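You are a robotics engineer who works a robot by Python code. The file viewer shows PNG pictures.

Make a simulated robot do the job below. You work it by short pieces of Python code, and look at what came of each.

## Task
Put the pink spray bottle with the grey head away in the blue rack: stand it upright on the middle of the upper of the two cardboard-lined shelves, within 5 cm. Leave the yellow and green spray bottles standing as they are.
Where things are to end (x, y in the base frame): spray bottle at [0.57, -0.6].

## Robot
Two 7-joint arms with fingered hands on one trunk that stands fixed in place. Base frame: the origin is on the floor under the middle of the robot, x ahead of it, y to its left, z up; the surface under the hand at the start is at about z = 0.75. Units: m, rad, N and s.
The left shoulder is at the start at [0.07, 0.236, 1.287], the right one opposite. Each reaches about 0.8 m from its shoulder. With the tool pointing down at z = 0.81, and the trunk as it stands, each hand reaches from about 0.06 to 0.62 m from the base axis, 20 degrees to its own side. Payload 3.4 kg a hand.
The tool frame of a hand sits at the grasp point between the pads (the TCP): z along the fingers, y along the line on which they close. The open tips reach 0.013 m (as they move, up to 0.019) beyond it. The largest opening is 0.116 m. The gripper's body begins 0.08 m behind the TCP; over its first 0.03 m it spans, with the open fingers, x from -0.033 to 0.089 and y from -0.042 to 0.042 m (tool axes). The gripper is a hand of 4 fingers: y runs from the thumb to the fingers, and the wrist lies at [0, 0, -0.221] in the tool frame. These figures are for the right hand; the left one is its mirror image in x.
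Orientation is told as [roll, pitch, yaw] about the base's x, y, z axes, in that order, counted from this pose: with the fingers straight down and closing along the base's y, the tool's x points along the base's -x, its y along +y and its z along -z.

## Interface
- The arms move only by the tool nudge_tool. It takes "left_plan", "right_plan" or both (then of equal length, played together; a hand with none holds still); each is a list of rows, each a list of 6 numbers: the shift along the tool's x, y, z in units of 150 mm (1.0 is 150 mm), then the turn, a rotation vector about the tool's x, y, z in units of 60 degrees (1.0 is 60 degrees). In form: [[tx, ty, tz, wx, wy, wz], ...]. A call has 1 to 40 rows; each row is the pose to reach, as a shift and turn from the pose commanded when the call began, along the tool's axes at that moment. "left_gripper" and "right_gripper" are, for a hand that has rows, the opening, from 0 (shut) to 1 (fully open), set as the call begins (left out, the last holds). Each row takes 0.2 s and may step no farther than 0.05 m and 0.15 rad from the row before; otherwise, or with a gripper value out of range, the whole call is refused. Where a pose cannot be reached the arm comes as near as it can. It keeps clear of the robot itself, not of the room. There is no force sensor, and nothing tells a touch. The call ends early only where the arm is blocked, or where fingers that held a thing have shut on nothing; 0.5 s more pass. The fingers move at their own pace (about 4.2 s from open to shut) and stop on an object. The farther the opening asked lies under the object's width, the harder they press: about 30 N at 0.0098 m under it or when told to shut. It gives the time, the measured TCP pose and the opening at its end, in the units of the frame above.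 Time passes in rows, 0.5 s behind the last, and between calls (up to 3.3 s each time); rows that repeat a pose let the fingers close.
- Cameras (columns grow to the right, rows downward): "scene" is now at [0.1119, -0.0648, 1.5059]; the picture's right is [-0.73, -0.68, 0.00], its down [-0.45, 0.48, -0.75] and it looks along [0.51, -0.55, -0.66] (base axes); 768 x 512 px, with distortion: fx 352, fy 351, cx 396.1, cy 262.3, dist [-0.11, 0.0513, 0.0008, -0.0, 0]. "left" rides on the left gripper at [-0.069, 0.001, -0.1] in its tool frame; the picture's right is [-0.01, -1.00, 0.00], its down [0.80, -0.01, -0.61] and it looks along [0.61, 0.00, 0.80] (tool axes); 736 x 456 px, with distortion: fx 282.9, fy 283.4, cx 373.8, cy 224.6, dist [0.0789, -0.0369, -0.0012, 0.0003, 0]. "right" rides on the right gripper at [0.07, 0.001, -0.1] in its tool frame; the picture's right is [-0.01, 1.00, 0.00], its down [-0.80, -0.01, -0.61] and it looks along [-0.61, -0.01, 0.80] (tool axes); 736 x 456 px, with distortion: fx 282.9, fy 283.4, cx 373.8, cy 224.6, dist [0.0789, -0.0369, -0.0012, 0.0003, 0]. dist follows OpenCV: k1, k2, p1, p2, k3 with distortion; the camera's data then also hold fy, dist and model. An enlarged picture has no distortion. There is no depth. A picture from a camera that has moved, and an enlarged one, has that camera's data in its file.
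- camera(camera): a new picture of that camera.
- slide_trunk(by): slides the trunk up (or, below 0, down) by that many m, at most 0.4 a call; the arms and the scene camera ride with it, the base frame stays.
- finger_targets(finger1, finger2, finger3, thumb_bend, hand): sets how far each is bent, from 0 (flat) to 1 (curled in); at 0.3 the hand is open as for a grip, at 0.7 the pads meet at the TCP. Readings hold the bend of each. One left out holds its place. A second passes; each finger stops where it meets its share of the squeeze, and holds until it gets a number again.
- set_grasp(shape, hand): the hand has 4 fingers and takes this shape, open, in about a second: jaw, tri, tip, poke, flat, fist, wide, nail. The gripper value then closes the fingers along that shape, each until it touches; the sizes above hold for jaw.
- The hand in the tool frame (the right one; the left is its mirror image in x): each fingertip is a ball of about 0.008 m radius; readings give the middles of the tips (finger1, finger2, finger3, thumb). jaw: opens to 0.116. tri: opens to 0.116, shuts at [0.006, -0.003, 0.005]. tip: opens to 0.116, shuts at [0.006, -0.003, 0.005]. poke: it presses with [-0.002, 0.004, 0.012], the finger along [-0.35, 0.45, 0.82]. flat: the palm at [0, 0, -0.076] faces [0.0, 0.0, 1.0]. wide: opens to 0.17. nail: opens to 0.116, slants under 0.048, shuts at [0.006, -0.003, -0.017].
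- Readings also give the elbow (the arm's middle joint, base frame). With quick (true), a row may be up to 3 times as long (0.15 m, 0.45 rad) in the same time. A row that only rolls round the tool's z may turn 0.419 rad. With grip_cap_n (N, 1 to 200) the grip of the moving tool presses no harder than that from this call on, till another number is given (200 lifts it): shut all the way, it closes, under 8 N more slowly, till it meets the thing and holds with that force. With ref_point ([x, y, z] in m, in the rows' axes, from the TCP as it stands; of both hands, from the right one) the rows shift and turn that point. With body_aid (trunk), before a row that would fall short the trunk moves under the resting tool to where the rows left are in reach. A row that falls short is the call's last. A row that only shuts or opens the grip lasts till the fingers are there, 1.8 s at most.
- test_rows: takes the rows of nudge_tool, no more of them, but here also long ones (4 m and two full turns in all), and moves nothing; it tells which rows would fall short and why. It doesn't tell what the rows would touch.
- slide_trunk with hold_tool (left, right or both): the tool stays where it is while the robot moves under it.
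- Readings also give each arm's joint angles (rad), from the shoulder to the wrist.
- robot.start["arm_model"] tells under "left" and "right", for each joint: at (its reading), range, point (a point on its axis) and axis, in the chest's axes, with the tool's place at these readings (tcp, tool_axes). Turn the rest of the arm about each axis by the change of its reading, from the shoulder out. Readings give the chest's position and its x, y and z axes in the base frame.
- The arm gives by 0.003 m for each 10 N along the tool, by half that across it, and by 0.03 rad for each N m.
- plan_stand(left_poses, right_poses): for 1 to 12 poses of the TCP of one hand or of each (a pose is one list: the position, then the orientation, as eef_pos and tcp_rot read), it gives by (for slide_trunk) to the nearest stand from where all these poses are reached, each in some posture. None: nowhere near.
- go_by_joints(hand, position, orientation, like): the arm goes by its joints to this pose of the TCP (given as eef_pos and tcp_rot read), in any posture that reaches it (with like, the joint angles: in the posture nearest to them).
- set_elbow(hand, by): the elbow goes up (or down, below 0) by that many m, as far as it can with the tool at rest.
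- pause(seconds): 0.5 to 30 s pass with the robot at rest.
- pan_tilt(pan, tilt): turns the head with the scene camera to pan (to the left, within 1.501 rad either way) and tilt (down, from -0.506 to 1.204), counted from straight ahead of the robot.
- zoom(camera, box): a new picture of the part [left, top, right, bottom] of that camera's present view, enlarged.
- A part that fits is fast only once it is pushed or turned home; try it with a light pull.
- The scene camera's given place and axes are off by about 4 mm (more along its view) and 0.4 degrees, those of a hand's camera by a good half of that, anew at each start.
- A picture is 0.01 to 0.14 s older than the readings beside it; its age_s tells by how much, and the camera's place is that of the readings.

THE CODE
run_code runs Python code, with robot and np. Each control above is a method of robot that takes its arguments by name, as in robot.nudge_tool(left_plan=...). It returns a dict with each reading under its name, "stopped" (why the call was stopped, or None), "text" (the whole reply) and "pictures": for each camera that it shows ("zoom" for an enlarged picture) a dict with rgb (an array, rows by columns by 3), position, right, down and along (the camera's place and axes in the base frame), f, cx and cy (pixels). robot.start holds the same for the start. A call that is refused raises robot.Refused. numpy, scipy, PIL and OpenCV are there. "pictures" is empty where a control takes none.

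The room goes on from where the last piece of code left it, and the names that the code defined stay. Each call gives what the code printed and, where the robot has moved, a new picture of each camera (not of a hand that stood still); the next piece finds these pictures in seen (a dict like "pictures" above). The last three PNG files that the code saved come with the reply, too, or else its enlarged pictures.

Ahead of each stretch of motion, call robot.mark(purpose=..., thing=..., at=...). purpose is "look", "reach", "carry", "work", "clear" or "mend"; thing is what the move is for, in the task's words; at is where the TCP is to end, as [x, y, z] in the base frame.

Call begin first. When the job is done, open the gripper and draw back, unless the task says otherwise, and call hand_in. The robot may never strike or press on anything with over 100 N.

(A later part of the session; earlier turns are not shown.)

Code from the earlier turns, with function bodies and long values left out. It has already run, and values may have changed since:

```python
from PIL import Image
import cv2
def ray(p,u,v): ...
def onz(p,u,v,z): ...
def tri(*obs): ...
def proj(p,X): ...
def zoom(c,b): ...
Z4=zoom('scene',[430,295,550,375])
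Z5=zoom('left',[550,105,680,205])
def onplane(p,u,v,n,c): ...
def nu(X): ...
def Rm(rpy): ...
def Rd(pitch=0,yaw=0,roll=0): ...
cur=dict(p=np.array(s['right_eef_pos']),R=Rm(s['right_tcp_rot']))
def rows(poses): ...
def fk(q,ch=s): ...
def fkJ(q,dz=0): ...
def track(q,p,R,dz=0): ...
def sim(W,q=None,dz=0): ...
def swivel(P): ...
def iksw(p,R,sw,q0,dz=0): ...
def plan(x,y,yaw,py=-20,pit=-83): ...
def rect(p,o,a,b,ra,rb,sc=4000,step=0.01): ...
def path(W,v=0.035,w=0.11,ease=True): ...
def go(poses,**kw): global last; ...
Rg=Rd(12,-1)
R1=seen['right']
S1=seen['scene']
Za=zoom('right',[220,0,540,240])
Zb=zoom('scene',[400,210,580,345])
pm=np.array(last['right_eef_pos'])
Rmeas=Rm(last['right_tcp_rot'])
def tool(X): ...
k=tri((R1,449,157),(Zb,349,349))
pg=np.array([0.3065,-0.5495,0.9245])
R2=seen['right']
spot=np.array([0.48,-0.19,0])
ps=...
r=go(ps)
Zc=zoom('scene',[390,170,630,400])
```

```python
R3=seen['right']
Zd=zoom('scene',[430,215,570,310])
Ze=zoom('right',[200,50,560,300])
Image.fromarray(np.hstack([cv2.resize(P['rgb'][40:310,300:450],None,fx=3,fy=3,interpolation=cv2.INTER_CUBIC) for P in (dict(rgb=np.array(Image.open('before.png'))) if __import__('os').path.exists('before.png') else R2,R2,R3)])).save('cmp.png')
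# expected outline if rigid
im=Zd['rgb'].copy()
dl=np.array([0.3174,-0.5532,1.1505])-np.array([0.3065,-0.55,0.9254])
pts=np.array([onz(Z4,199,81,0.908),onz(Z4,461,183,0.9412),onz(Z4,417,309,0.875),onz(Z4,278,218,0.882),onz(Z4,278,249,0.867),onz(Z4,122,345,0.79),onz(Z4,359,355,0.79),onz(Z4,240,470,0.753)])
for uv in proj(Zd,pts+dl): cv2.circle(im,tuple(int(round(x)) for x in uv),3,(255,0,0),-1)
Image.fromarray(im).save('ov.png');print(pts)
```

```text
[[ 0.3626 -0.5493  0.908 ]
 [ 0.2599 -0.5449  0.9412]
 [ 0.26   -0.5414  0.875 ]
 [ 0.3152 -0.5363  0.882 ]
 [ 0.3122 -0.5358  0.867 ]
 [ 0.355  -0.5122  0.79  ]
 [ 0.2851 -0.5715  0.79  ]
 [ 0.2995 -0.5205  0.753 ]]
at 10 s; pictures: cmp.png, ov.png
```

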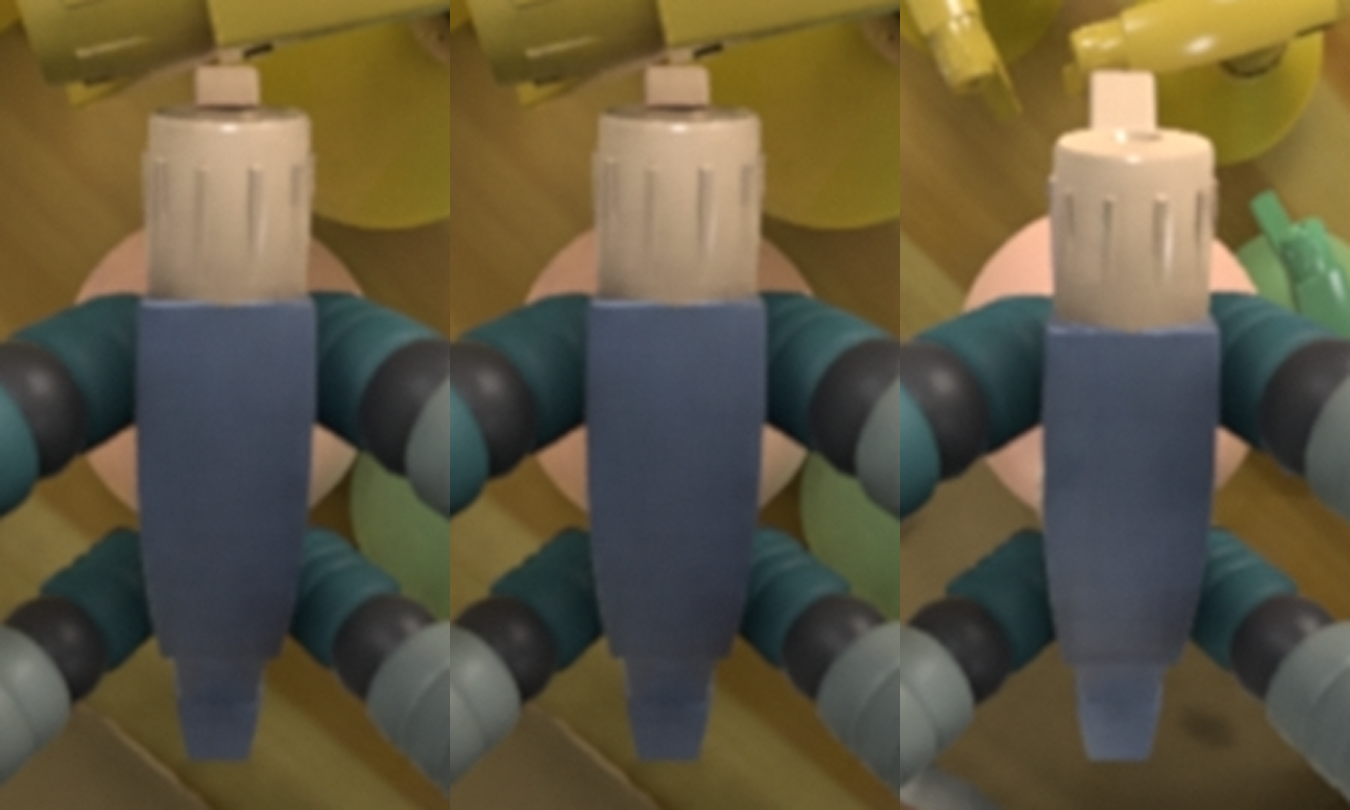

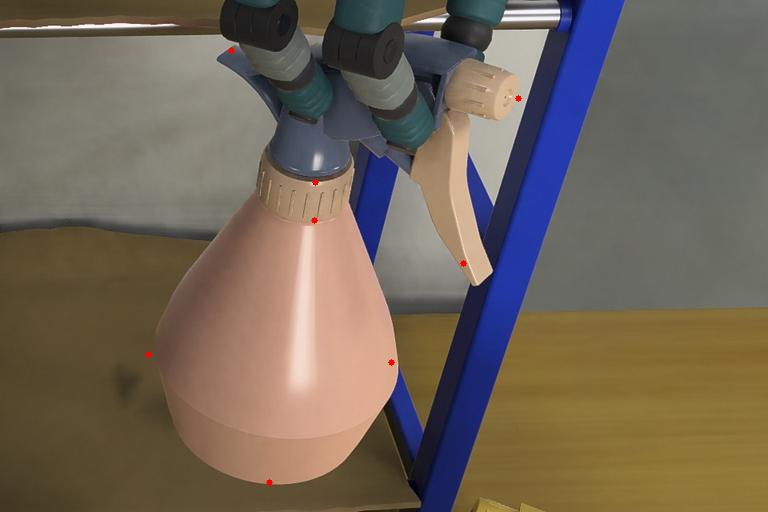

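```python
def stage2(b,yaw,py=-20,pit=-88):
    h=Rd(-90,yaw)[:,2];Z=lambda z:np.array([0,0,z]);piv=b+0.001*h+Z(0.913)
    sw=[]
    for pt,back in [(-10,0.012),(-35,0.022),(-60,0.025),(-78,0.018),(pit,0)]:
        R=Rd(pt,yaw);sw.append((piv-R@np.array([-0.019,0,0.0045+back]),R))
    return sw,[(b+[0.02,-0.03,1.05],Rd(pit,yaw-5)),([0.53,-0.33,1.2],Rd(pit,yaw/3)),([0.52,-0.42,1.265],Rd(pit,0)),([0.565,-0.6,1.26],Rd(pit,py)),([0.565,-0.6,1.235],Rd(pit,py)),(np.array([0.565,-0.6,1.24])-0.18*Rd(-90,py)[:,2],Rd(pit,py))]
for yw in (24,28,33):
    h=Rd(-90,yw)[:,2];pd=spot-0.0165*h+[0,0,0.9245]
    Wc=[([0.36,-0.42,1.155],Rd(11,8)),([0.425,-0.285,1.14],Rd(10,20)),(pd+[-0.005,-0.012,0.09],Rd(10,yw)),(pd+[0,0,0.015],Rd(10,yw))]
    a,b=stage2(spot,yw)
    print(yw,robot.test_rows(right_plan=rows(Wc+[(pd,Rd(10,yw))]+a+b))['text'].split('\n')[0])
```

```text
24 right hand would fall short: row 4, 5, 6, 7, 8, 9, 10, 11, 12 (row 4: joint 1, 2 at its end (1 is at the shoulder); short by 0.055 m and 0.0 rad; another posture of the arm reaches the last pose; with body_aid the robot looks for a place from which the rows are in reach)
28 right hand would fall short: row 4, 5, 6, 8, 9, 10, 11, 12 (row 4: joint 1, 2 at its end (1 is at the shoulder); short by 0.056 m and 0.0 rad; another posture of the arm reaches the last pose; with body_aid the robot looks for a place from which the rows are in reach)
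33 right hand would fall short: row 4, 5, 6, 8, 9, 10, 11, 12 (row 4: joint 1, 2 at its end (1 is at the shoulder); short by 0.056 m and 0.0 rad; another posture of the arm reaches the last pose; with body_aid the robot looks for a place from which the rows are in reach)
at 10 s; pictures: scene
```

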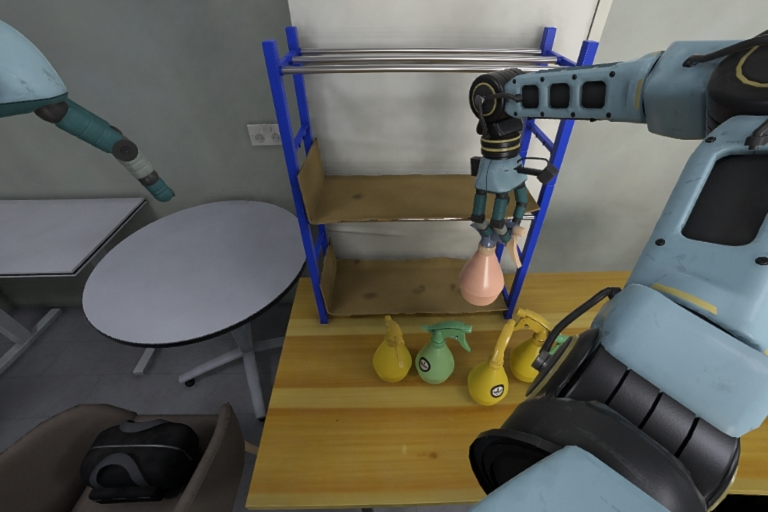

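```python
obs=np.array([[0.381,-0.368],[0.2285,-0.466],[0.30,-0.49]])
def carry(spot,yw):
    h=Rd(-90,yw)[:,2];pd=spot-0.0165*h+[0,0,0.9245]
    p0=cur['p'];f=lambda y,z:np.array([p0[0]+(pd[0]-p0[0])*(y-p0[1])/(pd[1]-p0[1]),y,z])
    return [(f(-0.42,1.155),Rd(11,yw*.35)),(f(-0.295,1.14),Rd(10,yw*.75)),(f(pd[1]-0.012,1.02),Rd(10,yw)),(pd+[0,0,0.015],Rd(10,yw))],pd
for xy in [(0.44,-0.21),(0.42,-0.2),(0.40,-0.22),(0.38,-0.2)]:
  for yw in (25,32,40):
    sp=np.array([*xy,0]);Wc,pd=carry(sp,yw);a,b=stage2(sp,yw)
    lat=(obs-sp[:2])@Rd(-90,yw)[:2,1]
    print(xy,yw,lat.round(2),robot.test_rows(right_plan=rows(Wc+[(pd,Rd(10,yw))]+a+b))['text'].split('\n')[0][:150])
```

```text
(0.44, -0.21) 25 [-0.12 -0.14 -0.19] right hand would fall short: row 4, 5, 8, 9, 10, 11, 12 (row 4: joint 1, 2 at its end (1 is at the shoulder); short by 0.006 m and 0.0 rad; another po
(0.44, -0.21) 32 [-0.1  -0.11 -0.16] right hand would fall short: row 4, 5, 8, 9, 10, 11, 12 (row 4: joint 1, 2 at its end (1 is at the shoulder); short by 0.007 m and 0.0 rad; another po
(0.44, -0.21) 40 [-0.08 -0.06 -0.12] right hand would fall short: row 4, 5, 8, 9, 10, 11 (row 4: joint 1, 2 at its end (1 is at the shoulder); short by 0.008 m and 0.0 rad; another postur
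(0.42, -0.2) 25 [-0.14 -0.16 -0.21] right hand would fall short: row 5, 8, 9, 10, 11, 12 (row 5: joint 1, 2 at its end (1 is at the shoulder); short by 0.016 m and 0.0 rad; another postu
(0.42, -0.2) 32 [-0.12 -0.12 -0.18] right hand would fall short: row 5, 8, 9, 10, 11 (row 5: joint 1, 2 at its end (1 is at the shoulder); short by 0.016 m and 0.0 rad; another posture o
(0.42, -0.2) 40 [-0.1  -0.08 -0.15] right hand would fall short: row 5, 8, 9, 10, 11 (row 5: joint 1, 2 at its end (1 is at the shoulder); short by 0.016 m and 0.0 rad; another posture o
(0.4, -0.22) 25 [-0.13 -0.15 -0.2 ] right hand would fall short: row 8, 9 (row 8: joint 1, 5 at its end (1 is at the shoulder); short by 0.014 m and 0.454 rad; another posture of the arm
(0.4, -0.22) 32 [-0.12 -0.12 -0.18] every row is in reach
(0.4, -0.22) 40 [-0.1  -0.08 -0.14] every row is in reach
(0.38, -0.2) 25 [-0.15 -0.18 -0.23] right hand would fall short: row 8 (row 8: joint 4, 5 at its end (1 is at the shoulder); short by 0.013 m and 0.436 rad; another posture of the arm re
(0.38, -0.2) 32 [-0.14 -0.15 -0.2 ] right hand would fall short: row 8 (row 8: joint 1, 5 at its end (1 is at the shoulder); short by 0.014 m and 0.436 rad; another posture of the arm re
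(0.38, -0.2) 40 [-0.13 -0.11 -0.17] every row is in reach
at 10 s; pictures: scene
```

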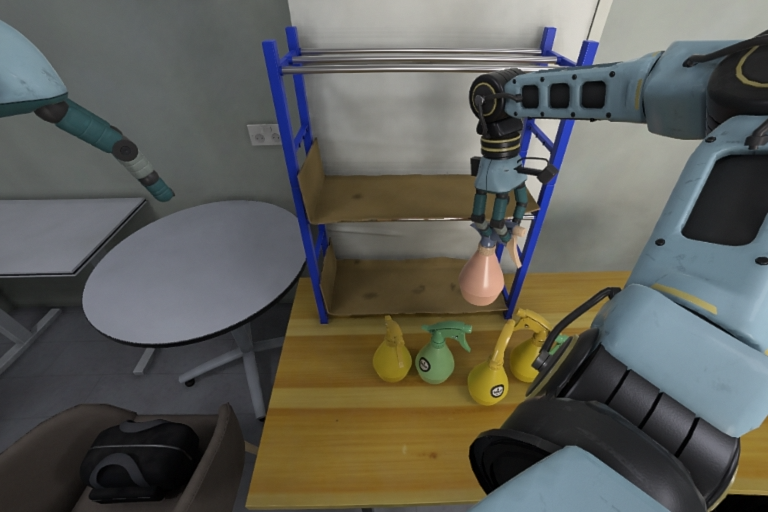

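```python
for xy in [(0.40,-0.22),(0.39,-0.215),(0.38,-0.22)]:
  for yw in (34,37,40):
    sp=np.array([*xy,0]);Wc,pd=carry(sp,yw);a,b=stage2(sp,yw)
    lat=(obs-sp[:2])@Rd(-90,yw)[:2,1]
    ps=path(Wc,v=0.035)
    print(xy,yw,len(ps),lat.round(3),robot.test_rows(right_plan=rows(ps+[(pd,Rd(10,yw))]+a+b))['text'].split('\n')[0][:150])
```

```text
(0.4, -0.22) 34 16 [-0.112 -0.108 -0.168] every row is in reach
(0.4, -0.22) 37 16 [-0.107 -0.093 -0.155] every row is in reach
(0.4, -0.22) 40 16 [-0.101 -0.078 -0.143] every row is in reach
(0.39, -0.215) 34 16 [-0.122 -0.118 -0.178] every row is in reach
(0.39, -0.215) 37 16 [-0.117 -0.103 -0.165] every row is in reach
(0.39, -0.215) 40 16 [-0.111 -0.088 -0.153] every row is in reach
(0.38, -0.22) 34 16 [-0.123 -0.119 -0.179] every row is in reach
(0.38, -0.22) 37 16 [-0.119 -0.105 -0.167] every row is in reach
(0.38, -0.22) 40 16 [-0.114 -0.091 -0.155] right hand would fall short: row 20, 21, 22, 23 (row 20: joint 5 at its end (1 is at the shoulder); short by 0.009 m and 0.332 rad; another posture of
at 10 s; pictures: scene
```

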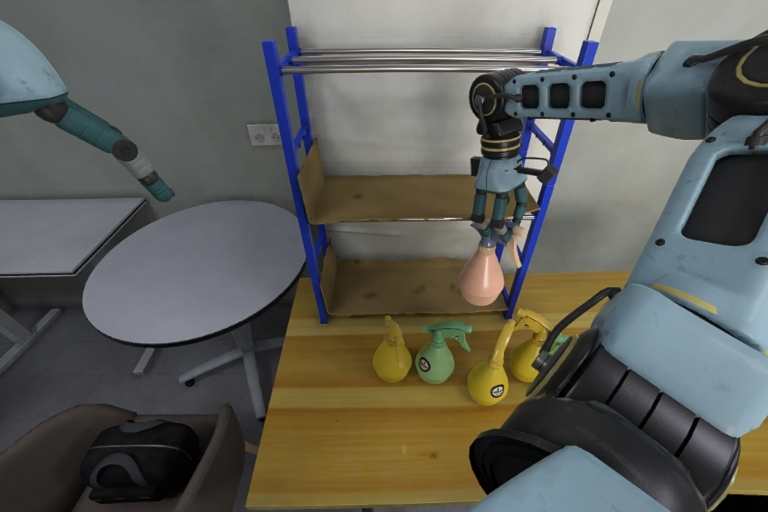

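```python
spot=np.array([0.395,-0.217,0]);yw=36
Wc,pd=carry(spot,yw);a,b=stage2(spot,yw)
ps=path(Wc,v=0.035)+[(pd+[0,0,z],Rd(10,yw)) for z in (0.008,0.003,0.0)]
t=robot.test_rows(right_plan=rows(ps+a+b))['text'];print(t)
if t.startswith('every'):
    robot.mark(purpose='carry',thing='pink spray bottle',at=pd.tolist())
    r=go(ps)
    c=proj(S1,spot+[0,0,0.86])[0];Zf=zoom('scene',[int(c[0]-105),int(c[1]-70),int(c[0]+105),min(512,int(c[1]+70))]);Image.fromarray(Zf['rgb']).save('zc.png')
```

```text
every row is in reach
right fingertips at the last pose, as now bent (base frame): [[0.402, -0.526, 1.222], [0.403, -0.527, 1.26], [0.395, -0.551, 1.26], [0.394, -0.55, 1.222]]
{'stopped': None, 'clock': 14.0, 'right_eef_pos': [0.3798, -0.2254, 0.9269], 'right_tcp_rot': [0.0, 0.178, 0.63], 'right_width': 0.0108, 'right_shape': 'jaw', 'right_bend': [0.66, 0.67, 0.68, 0.67], 'right_fingertips': [[0.0186, 0.0135, 0.0031], [-0.0197, 0.0125, 0.0041], [-0.0187, -0.0124, 0.0042], [0.0186, -0.0109, 0.004]], 'right_joint angles': [-1.147, 2.519, 0.576, 1.969, -1.377, 0.934, 2.002], 'right_elbow': [0.293, -0.3843, 1.3599], "right joints allow a turn about the tool's z of": [0.873, -4.887], 'chest position': [0.0043, -0.002, 1.2865]}
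at 14 s; pictures: scene, right, zc.png
```

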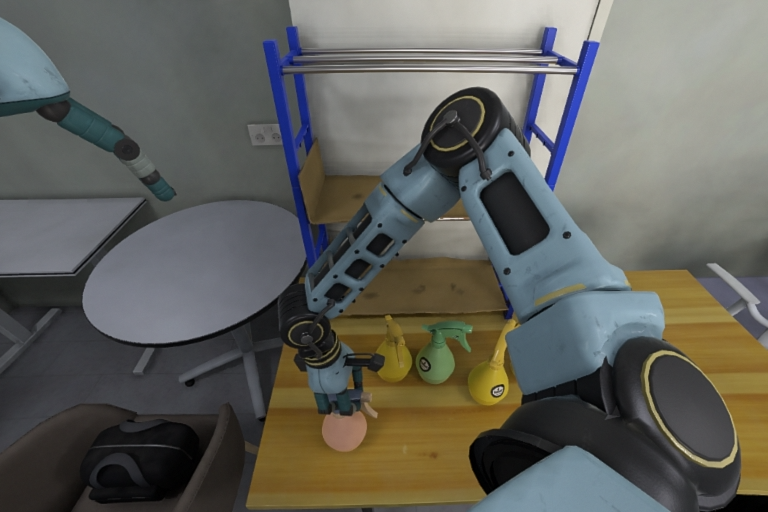

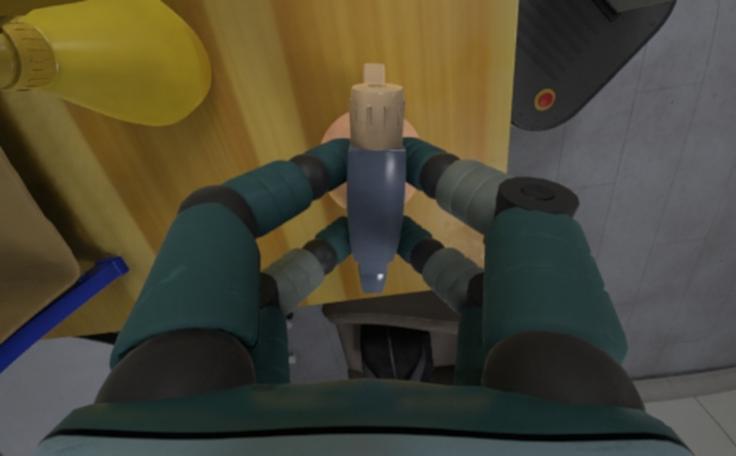

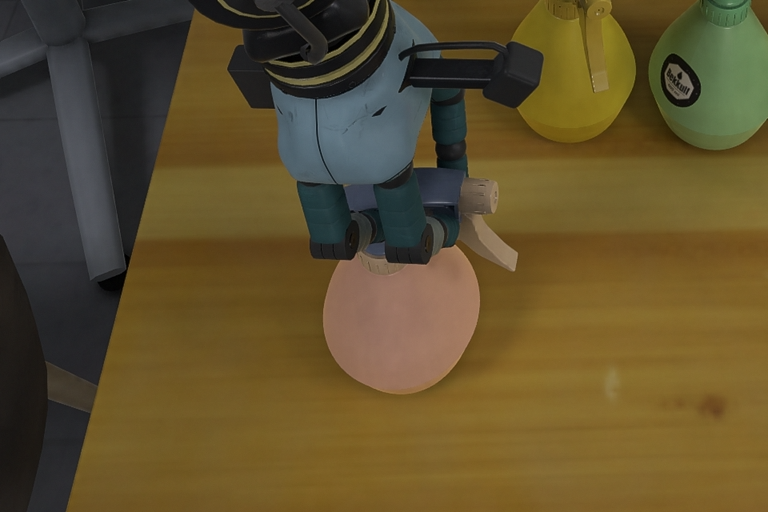

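```python
robot.mark(purpose='clear',thing='pink spray bottle',at=pd.tolist())
r=go([(pd,Rd(10,yw))],right_gripper=0.42)
Zg=zoom('scene',[285,370,405,460]);Image.fromarray(Zg['rgb']).save('zc.png')
```

```text
{'stopped': None, 'clock': 15.1, 'right_eef_pos': [0.3798, -0.2262, 0.9254], 'right_tcp_rot': [0.002, 0.178, 0.63], 'right_width': 0.0485, 'right_shape': 'jaw', 'right_bend': [0.53, 0.53, 0.53, 0.53], 'right_fingertips': [[0.0189, 0.0317, 0.0049], [-0.0194, 0.0315, 0.0052], [-0.0186, -0.032, 0.0043], [0.0193, -0.0318, 0.0046]], 'right_joint angles': [-1.148, 2.519, 0.574, 1.967, -1.379, 0.932, 2.004], 'right_elbow': [0.293, -0.3843, 1.3599], "right joints allow a turn about the tool's z of": [0.873, -4.887], 'chest position': [0.0048, -0.002, 1.2864]}
at 15 s; pictures: scene, right, zc.png
```

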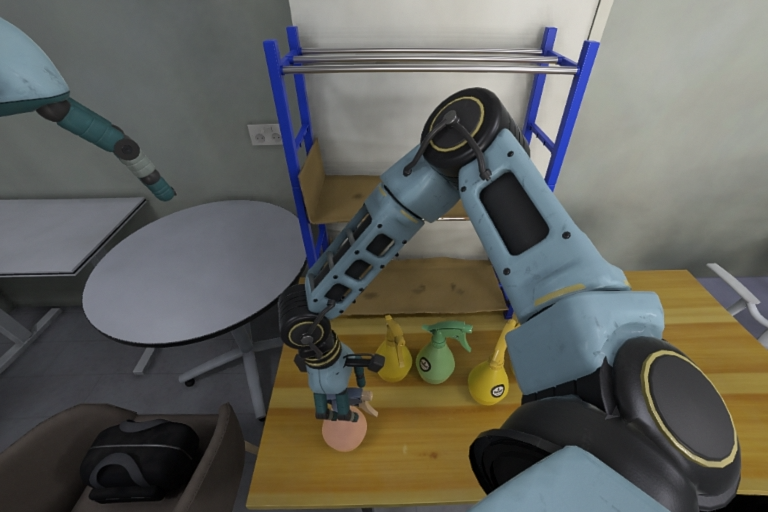

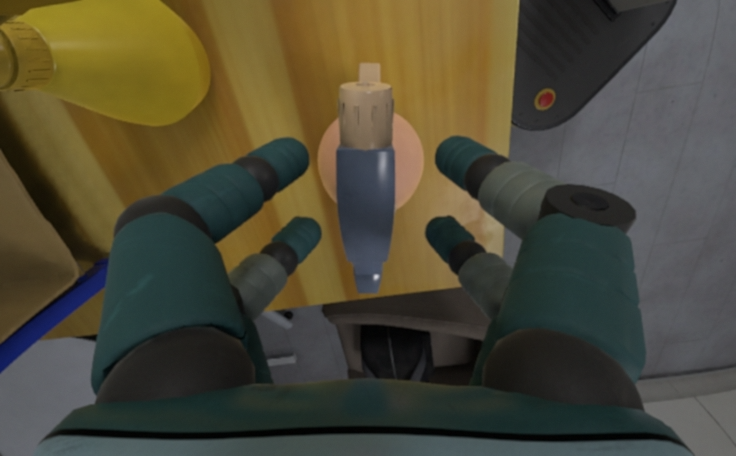

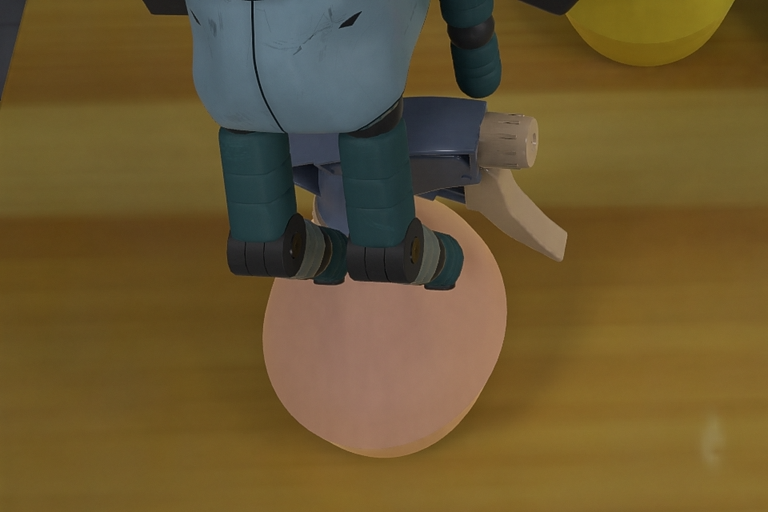

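```python
R4=seen['right']
t0,n0,f0=onz(R2,373,293,0.908),onz(R2,376.5,78,0.949),onz(R2,376,141,0.947)
t1,n1,f1=onz(R4,368,293,0.908),onz(R4,366,87,0.949),onz(R4,366,148,0.947)
print(t0,n0,f0);print(t1,n1,f1)
print(np.degrees(np.arctan2(*(t0-n0)[1::-1])),np.degrees(np.arctan2(*(t1-n1)[1::-1])))
print('body',onz(R4,371,160,0.79),onz(R2,373.5,162,0.79))
print('nozzle centre',tri((R4,367,86),(Zg,533,140)),'trig',tri((R4,370,64),(Zg,564,246)))
hd=(t1-n1)*[1,1,0];hd/=np.linalg.norm(hd)
ax=(t1+f1)/2+hd*(0.323-(t0[0]+f0[0])/2);ax[2]=0;print('axis',ax,spot)
a,b=stage2(ax,yw)
Rs_=Rd(-88,yw);pgs=a[-1][0]
ps=path(a[:-1]+[(pgs-0.014*Rs_[:,2],Rs_)],v=0.02,w=0.11)
print(len(ps),pgs,robot.test_rows(right_plan=rows(ps+a[-1:]+b))['text'])
```

```text
[ 0.3631 -0.5506  0.908 ] [ 0.2563 -0.5469  0.949 ] [ 0.2731 -0.5473  0.947 ]
[ 0.428  -0.1934  0.908 ] [ 0.3403 -0.2547  0.949 ] [ 0.3539 -0.2453  0.947 ]
-2.025960732703871 34.958530541919004
body [ 0.3896 -0.2198  0.79  ] [ 0.3156 -0.5494  0.79  ]
nozzle centre (array([ 0.3419, -0.2526,  0.9447]), [0.0027, 0.0027]) trig (array([ 0.3355, -0.2567,  0.8749]), [0.0027, 0.0027])
axis [ 0.395  -0.2165  0.    ] [ 0.395 -0.217  0.   ]
18 [ 0.3916 -0.219   0.8942] every row is in reach
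right fingertips at the last pose, as now bent (base frame): [[0.409, -0.51, 1.222], [0.411, -0.51, 1.26], [0.388, -0.57, 1.26], [0.387, -0.569, 1.222]]
at 15 s; pictures: scene
```

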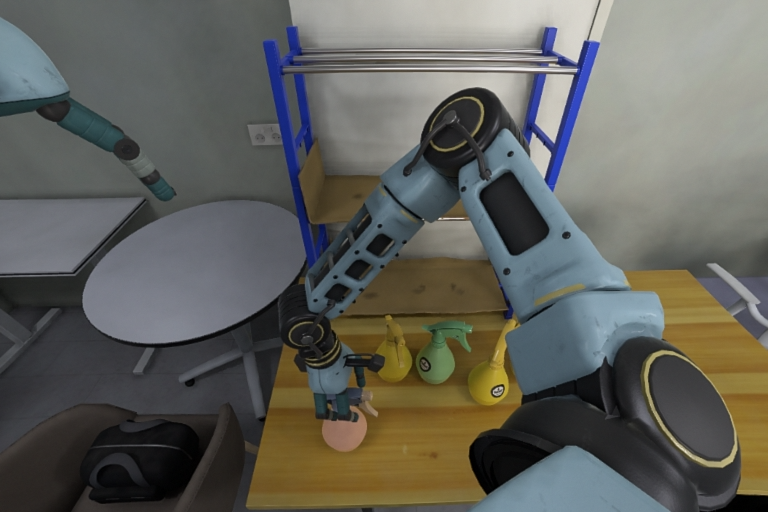

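```python
robot.mark(purpose='reach',thing='pink spray bottle',at=pgs.tolist())
r=go(ps,right_gripper=0.58)
Zg=zoom('scene',[290,350,470,470]);Image.fromarray(Zg['rgb']).save('zc.png')
```

```text
{'stopped': None, 'clock': 20.1, 'right_eef_pos': [0.3784, -0.227, 0.8944], 'right_tcp_rot': [0.068, -1.533, 0.565], 'right_width': 0.0665, 'right_shape': 'jaw', 'right_bend': [0.47, 0.47, 0.47, 0.48], 'right_fingertips': [[0.0197, 0.0417, 0.0056], [-0.0189, 0.0411, 0.005], [-0.0191, -0.042, 0.0049], [0.0191, -0.042, 0.0043]], 'right_joint angles': [-0.503, 0.948, -0.475, 1.716, -2.69, -0.705, 1.674], 'right_elbow': [0.0081, -0.4506, 1.1253], "right joints allow a turn about the tool's z of": [1.571, -4.712], 'chest position': [0.0028, -0.0021, 1.2876]}
at 20 s; pictures: scene, right, zc.png
```

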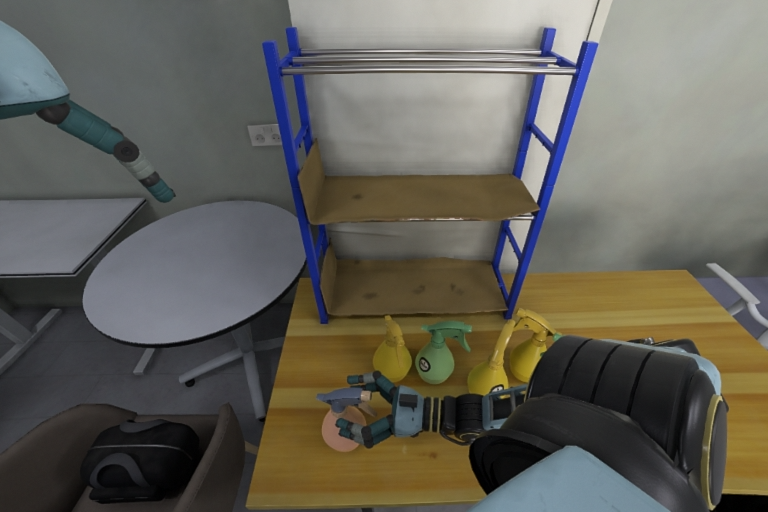

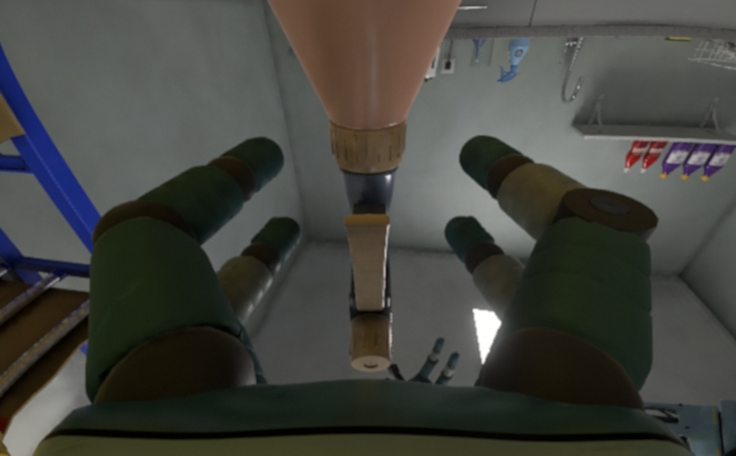

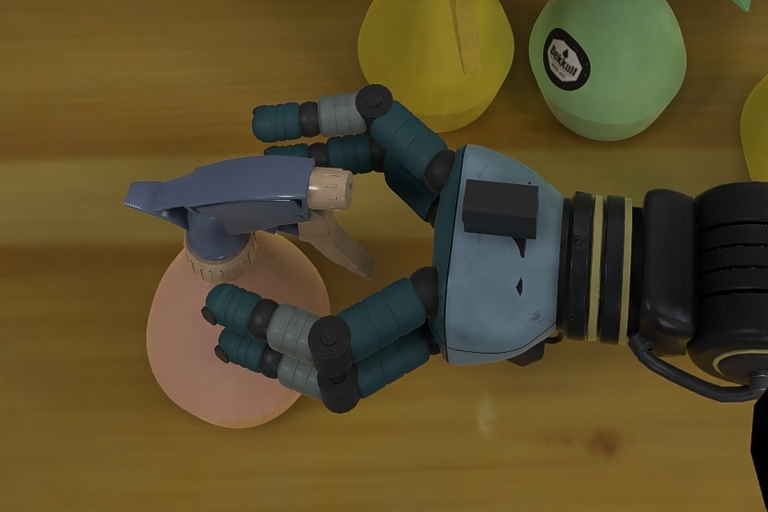

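```python
R5=seen['right'];pm=np.array(last['right_eef_pos']);Rmeas=Rm(last['right_tcp_rot'])
for n,o in dict(collar=((R5,368,146),(Zg,221,248)),nozzle=((R5,370,364),(Zg,349,189)),trig=((R5,367,217),(Zg,372,271)),tipLow=((R5,481,155),(Zg,232,342)),tipUp=((R5,459,232),(Zg,222,303)),tipUp2=((R5,285,232),(Zg,270,123))).items():
    k=tri(*o);print(n,k,tool(k[0]))
c=onz(R5,368,146,0.875);print(c,tool(c),np.linalg.norm(onz(R5,331,146,0.875)-onz(R5,406,146,0.875)))
print(cur['p'],pm)
```

```text
collar (array([ 0.3964, -0.215 ,  0.8729]), [0.0013, 0.0013]) [ 0.0207 -0.001   0.0224]
nozzle (array([ 0.3458, -0.2525,  0.9398]), [0.0007, 0.0007]) [-0.0438 -0.0012 -0.0431]
trig (array([ 0.3401, -0.2562,  0.8654]), [0.0001, 0.0001]) [ 0.0308 -0.001  -0.047 ]
tipLow (array([ 0.3587, -0.1892,  0.873 ]), [0.0013, 0.0013]) [0.0212 0.0421 0.0073]
tipUp (array([ 0.3598, -0.1897,  0.9114]), [0.0002, 0.0002]) [-0.0171  0.0411  0.0064]
tipUp2 (array([ 0.4083, -0.2583,  0.9097]), [0.0006, 0.0006]) [-0.0156 -0.0429  0.005 ]
[ 0.4005 -0.2136  0.875 ] [ 0.0184 -0.0023  0.0265] 0.034868920207830896
[ 0.3803 -0.2272  0.8947] [ 0.3784 -0.227   0.8944]
at 20 s; pictures: none, as the robot has not moved
```

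```python
p0=cur['p'].copy();dv=Rs_@np.array([0.0005,-0.001,0.0195]);pgs=p0+dv
robot.mark(purpose='reach',thing='pink spray bottle',at=pgs.tolist())
r=go([(p0+dv*f,Rs_) for f in (0.4,0.8,1)],right_gripper=0.37)
r=go([(pgs,Rs_)],right_gripper=0.0)
Zh=zoom('scene',[290,350,470,470]);Image.fromarray(Zh['rgb']).save('zc.png')
```

```text
{'stopped': None, 'clock': 21.4, 'right_eef_pos': [0.3933, -0.2172, 0.8941], 'right_tcp_rot': [0.064, -1.534, 0.565], 'right_width': 0.043, 'right_shape': 'jaw', 'right_bend': [0.55, 0.56, 0.56, 0.55], 'right_fingertips': [[0.0188, 0.0304, 0.0048], [-0.0192, 0.0293, 0.0048], [-0.019, -0.0289, 0.0051], [0.0188, -0.03, 0.0047]], 'right_joint angles': [-0.391, 0.962, -0.581, 1.703, -2.606, -0.681, 1.618], 'right_elbow': [0.0284, -0.4504, 1.1211], "right joints allow a turn about the tool's z of": [1.571, -4.712], 'chest position': [0.0028, -0.0017, 1.2867]}
{'stopped': None, 'clock': 23.2, 'right_eef_pos': [0.3934, -0.2173, 0.8945], 'right_tcp_rot': [0.085, -1.53, 0.546], 'right_width': 0.0245, 'right_shape': 'jaw', 'right_bend': [0.62, 0.67, 0.66, 0.59], 'right_fingertips': [[0.018, 0.0202, 0.004], [-0.0196, 0.0127, 0.0042], [-0.0183, -0.013, 0.0036], [0.0188, -0.021, 0.0029]], 'right_joint angles': [-0.391, 0.963, -0.579, 1.705, -2.604, -0.679, 1.62], 'right_elbow': [0.0275, -0.4515, 1.1229], "right joints allow a turn about the tool's z of": [1.571, -4.712], 'chest position': [0.0027, -0.0017, 1.2867]}
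at 23 s; pictures: scene, right, zc.png
```

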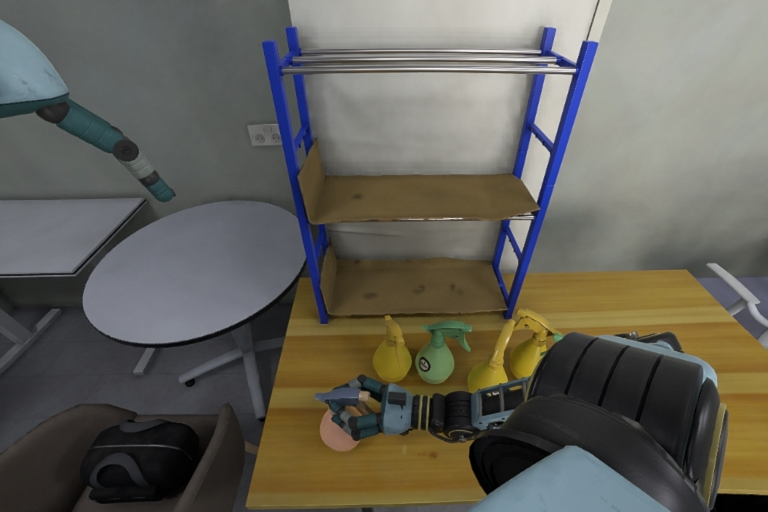

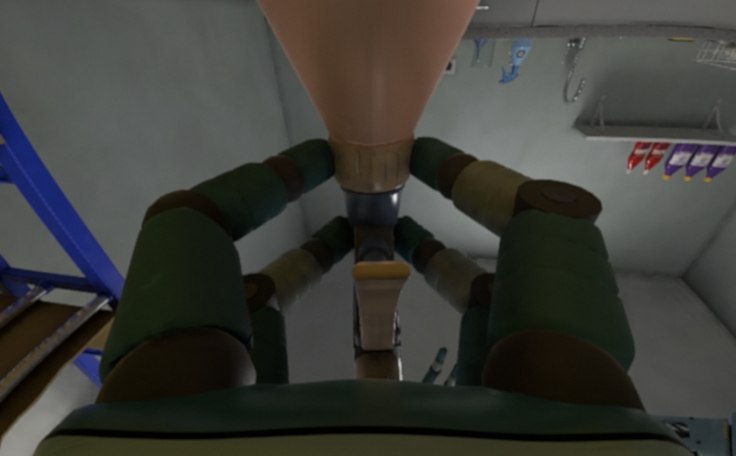

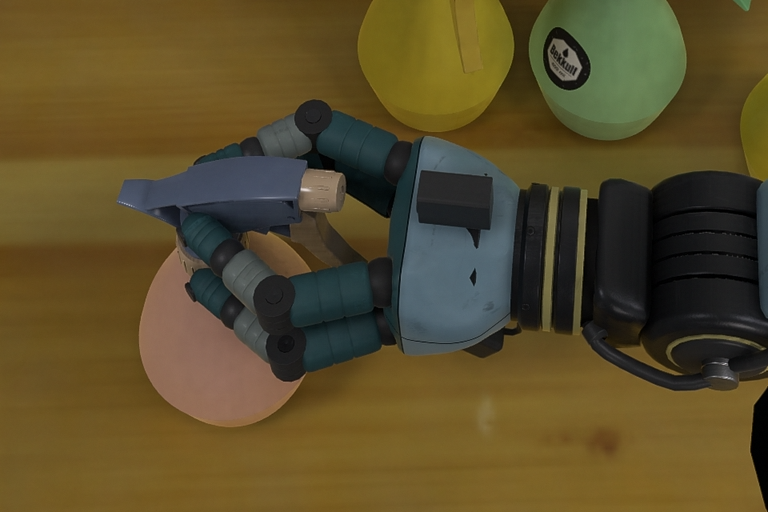

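```python
R6=seen['right'];pm=np.array(last['right_eef_pos']);Rmeas=Rm(last['right_tcp_rot'])
Zi=zoom('right',[270,100,480,300]);Zj=zoom('scene',[305,370,395,440])
k=tri((R6,382,267),(Zh,365,269));print(k,tool(k[0]))
for P,a_,b_,v_ in((R5,331,406,146),(R6,330,413,158)):
    d1=ray(P,a_,v_)[1];d2=ray(P,b_,v_)[1];ang=np.arccos(d1@d2);m=(d1+d2)/np.linalg.norm(d1+d2)
    print([tool(P['position']+m*rr/np.sin(ang/2)) for rr in (0.016,0.0168)])
print(onz(Zg,349,189,0.94),onz(Zh,341,191,0.94),onz(Zg,126,194,0.908),onz(Zh,120,193,0.908))
```

```text
(array([ 0.3421, -0.2533,  0.867 ]), [0.0005, 0.0005]) [ 0.03    0.0011 -0.0615]
[array([ 0.023 , -0.0008, -0.0008]), array([ 0.0206, -0.0009,  0.0051])]
[array([ 0.0223, -0.001 ,  0.0048]), array([ 0.02  , -0.0011,  0.01  ])]
[ 0.3456 -0.2517  0.94  ] [ 0.3472 -0.2485  0.94  ] [ 0.43   -0.1924  0.908 ] [ 0.432  -0.1906  0.908 ]
at 23 s; pictures: 096_zoom.png, 097_zoom.png
```

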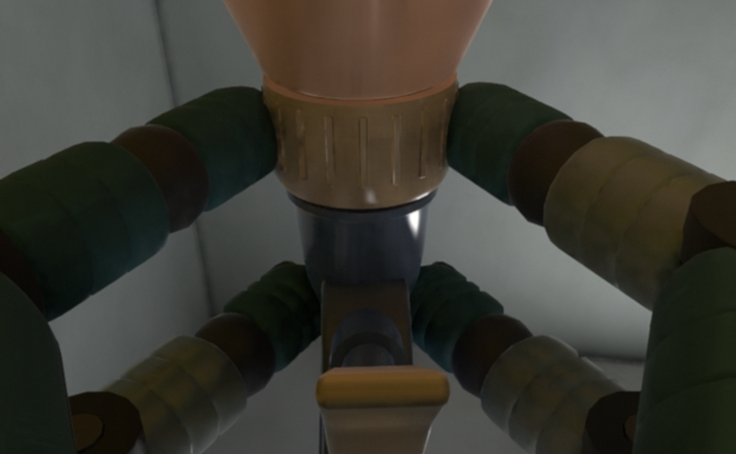

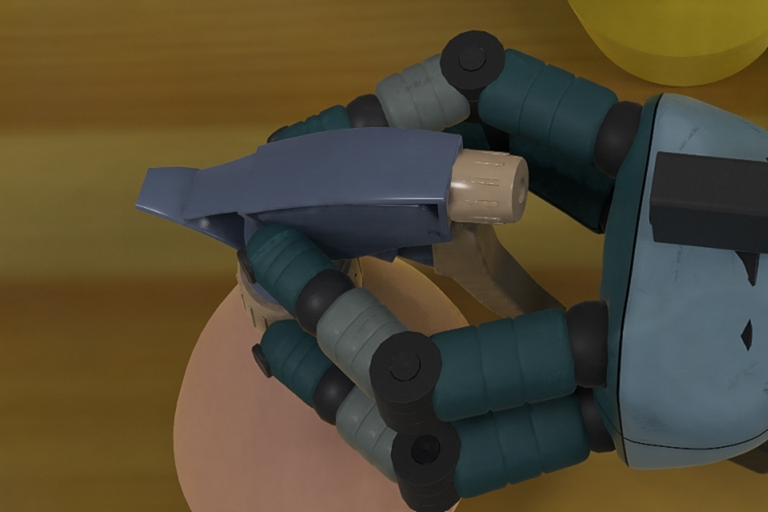

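```python
py=-22;Rp=Rd(-88,py);tgt=np.array([0.567,-0.605,0]);pp=tgt-0.007*Rd(-90,py)[:,2]+[0,0,1.2345]
W1=[(pgs+[0.005,0,0.05],Rs_)]
W2=[([0.435,-0.24,1.06],Rd(-88,30)),([0.495,-0.32,1.205],Rd(-88,16)),([0.515,-0.41,1.262],Rd(-88,3)),([0.55,-0.56,1.262],Rd(-88,-17)),(pp+[0,0,0.016],Rp)]
t=robot.test_rows(right_plan=rows(path(W1+W2)+[(pp,Rp),(pp-0.17*Rp[:,2],Rp)]))['text'];print(t)
if t.startswith('every'):
    robot.mark(purpose='carry',thing='pink spray bottle',at=pp.tolist())
    r=go(path(W1,v=0.025))
    Zk=zoom('right',[270,100,480,300]);Image.fromarray(Zk['rgb']).save('zc.png')
```

```text
every row is in reach
right fingertips at the last pose, as now bent (base frame): [[0.412, -0.521, 1.222], [0.411, -0.528, 1.26], [0.401, -0.552, 1.26], [0.396, -0.558, 1.222]]
{'stopped': None, 'clock': 24.8, 'right_eef_pos': [0.4011, -0.217, 0.9424], 'right_tcp_rot': [0.068, -1.534, 0.561], 'right_width': 0.0245, 'right_shape': 'jaw', 'right_bend': [0.62, 0.67, 0.67, 0.59], 'right_fingertips': [[0.018, 0.0202, 0.004], [-0.0196, 0.0127, 0.0042], [-0.0183, -0.013, 0.0036], [0.0188, -0.021, 0.0029]], 'right_joint angles': [-0.469, 1.108, -0.503, 1.909, -2.409, -0.613, 1.504], 'right_elbow': [0.033, -0.474, 1.1556], "right joints allow a turn about the tool's z of": [1.571, -4.712], 'chest position': [0.0033, -0.0019, 1.286]}
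at 25 s; pictures: scene, right, zc.png
```

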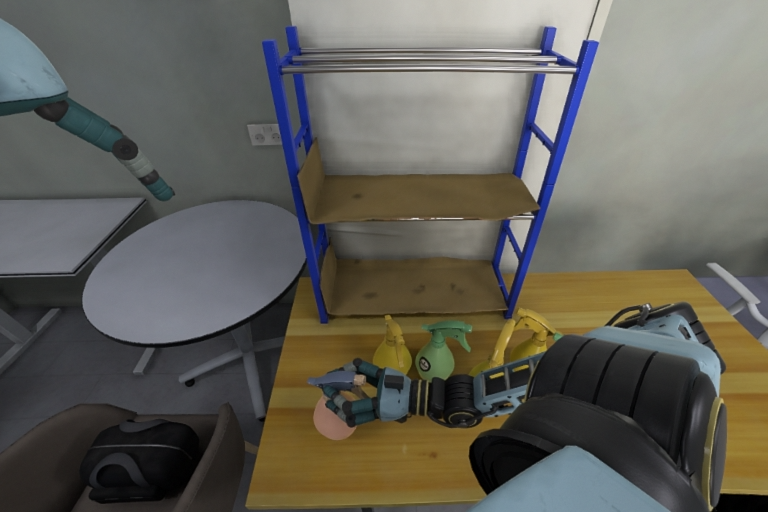

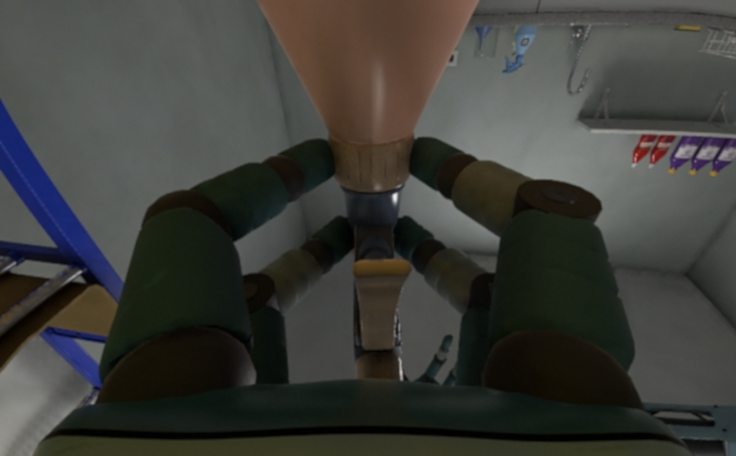

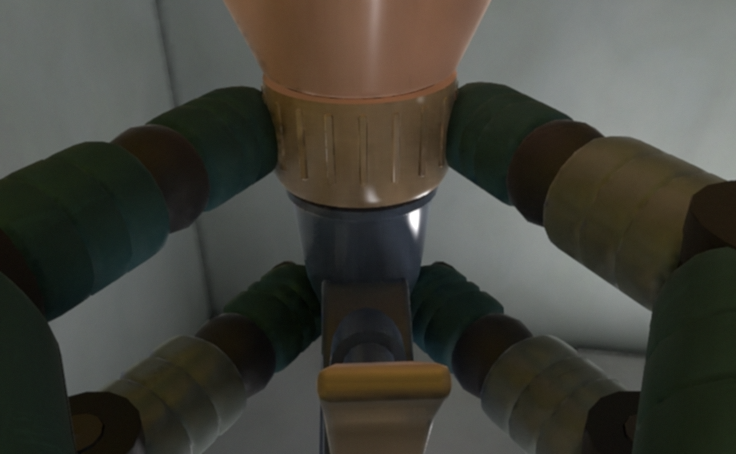

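```python
ps=path(W2,v=0.032)
t=robot.test_rows(right_plan=rows(ps+[(pp,Rp),(pp-0.17*Rp[:,2],Rp)]))['text'];print(t)
print(np.array([nu(p) for p,R in ps]))
if t.startswith('every'):
    r=go(ps)
    Zl=zoom('scene',[310,90,520,230]);Image.fromarray(Zl['rgb']).save('zc.png')
```

```text
every row is in reach
right fingertips at the last pose, as now bent (base frame): [[0.412, -0.521, 1.222], [0.411, -0.528, 1.26], [0.401, -0.552, 1.26], [0.396, -0.558, 1.222]]
[[ 0.435   0.1466  0.954 ]
 [ 0.4406  0.1487  0.9749]
 [ 0.4505  0.151   1.0055]
 [ 0.4618  0.1526  1.0352]
 [ 0.4742  0.154   1.0639]
 [ 0.4888  0.155   1.0924]
 [ 0.5061  0.1551  1.1209]
 [ 0.525   0.1539  1.1484]
 [ 0.5448  0.1509  1.1741]
 [ 0.5646  0.1457  1.1972]
 [ 0.5845  0.137   1.2185]
 [ 0.6072  0.1236  1.2406]
 [ 0.6318  0.108   1.2573]
 [ 0.6571  0.0927  1.262 ]
 [ 0.6838  0.0772  1.262 ]
 [ 0.7117  0.061   1.262 ]
 [ 0.7402  0.0446  1.262 ]
 [ 0.7685  0.0284  1.262 ]
 [ 0.7959  0.0129  1.2605]
 [ 0.8139  0.0029  1.2541]
 [ 0.8228 -0.002   1.2505]]
{'stopped': None, 'clock': 30.3, 'right_eef_pos': [0.5589, -0.601, 1.2508], 'right_tcp_rot': [0.108, -1.536, -0.494], 'right_width': 0.0246, 'right_shape': 'jaw', 'right_bend': [0.62, 0.67, 0.67, 0.59], 'right_fingertips': [[0.018, 0.0202, 0.004], [-0.0196, 0.0127, 0.0042], [-0.0183, -0.013, 0.0036], [0.0188, -0.021, 0.0029]], 'right_joint angles': [0.054, 0.757, 0.559, 1.833, -2.628, 0.668, 1.765], 'right_elbow': [0.1041, -0.4353, 1.1015], "right joints allow a turn about the tool's z of": [2.443, -5.411], 'chest position': [0.003, -0.0024, 1.2881]}
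at 30 s; pictures: scene, right, zc.png
```

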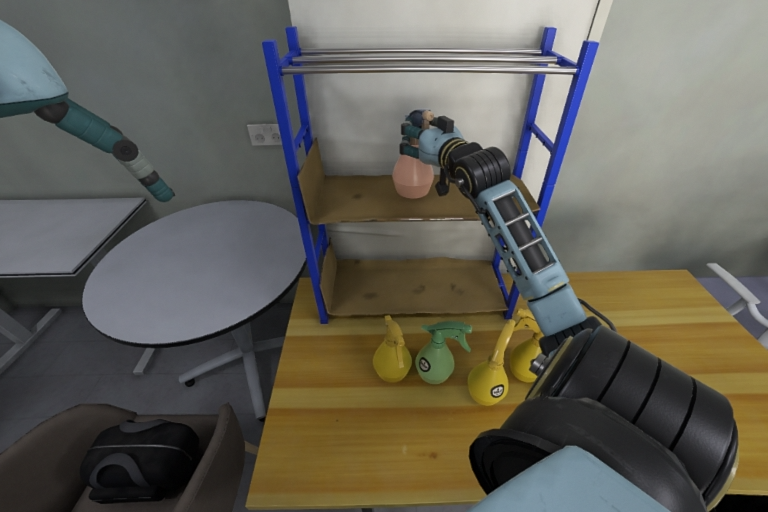

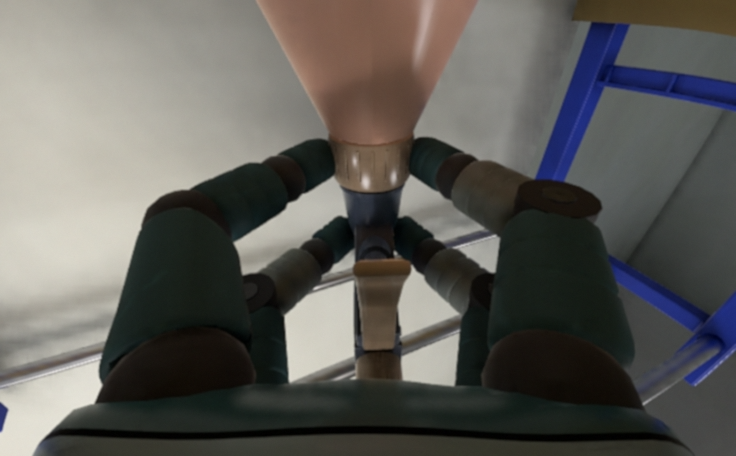

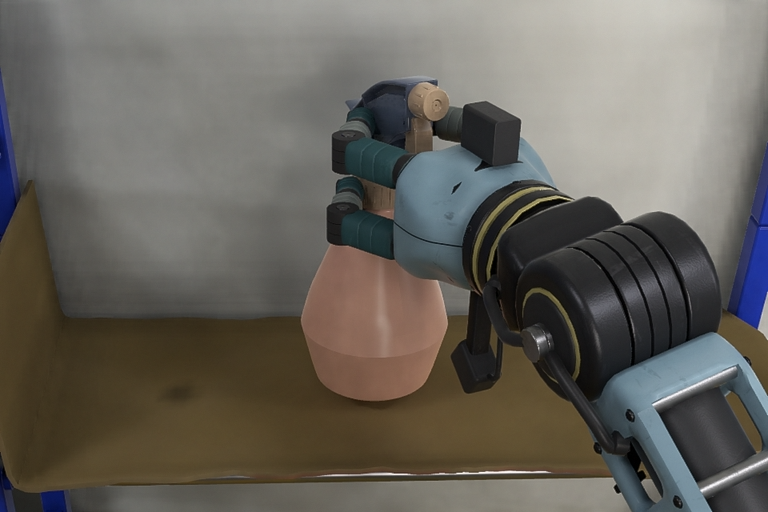

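```python
Zm0=zoom('scene',[360,140,470,213])
r=go([(pp+[0,0,z],Rp) for z in (0.010,0.005,0.002,-0.0005)])
Zm=zoom('scene',[360,140,470,213]);Image.fromarray(np.hstack([Zm0['rgb'],Zm['rgb']])).save('zc.png')
```

```text
{'stopped': None, 'clock': 31.3, 'right_eef_pos': [0.5584, -0.6005, 1.2391], 'right_tcp_rot': [0.065, -1.545, -0.449], 'right_width': 0.0246, 'right_shape': 'jaw', 'right_bend': [0.62, 0.67, 0.67, 0.59], 'right_fingertips': [[0.018, 0.0202, 0.004], [-0.0196, 0.0127, 0.0042], [-0.0183, -0.013, 0.0036], [0.0188, -0.021, 0.0029]], 'right_joint angles': [0.037, 0.728, 0.559, 1.827, -2.637, 0.632, 1.747], 'right_elbow': [0.1023, -0.4309, 1.0967], "right joints allow a turn about the tool's z of": [2.618, -5.411], 'chest position': [0.0017, -0.0011, 1.2869]}
at 31 s; pictures: scene, right, zc.png
```

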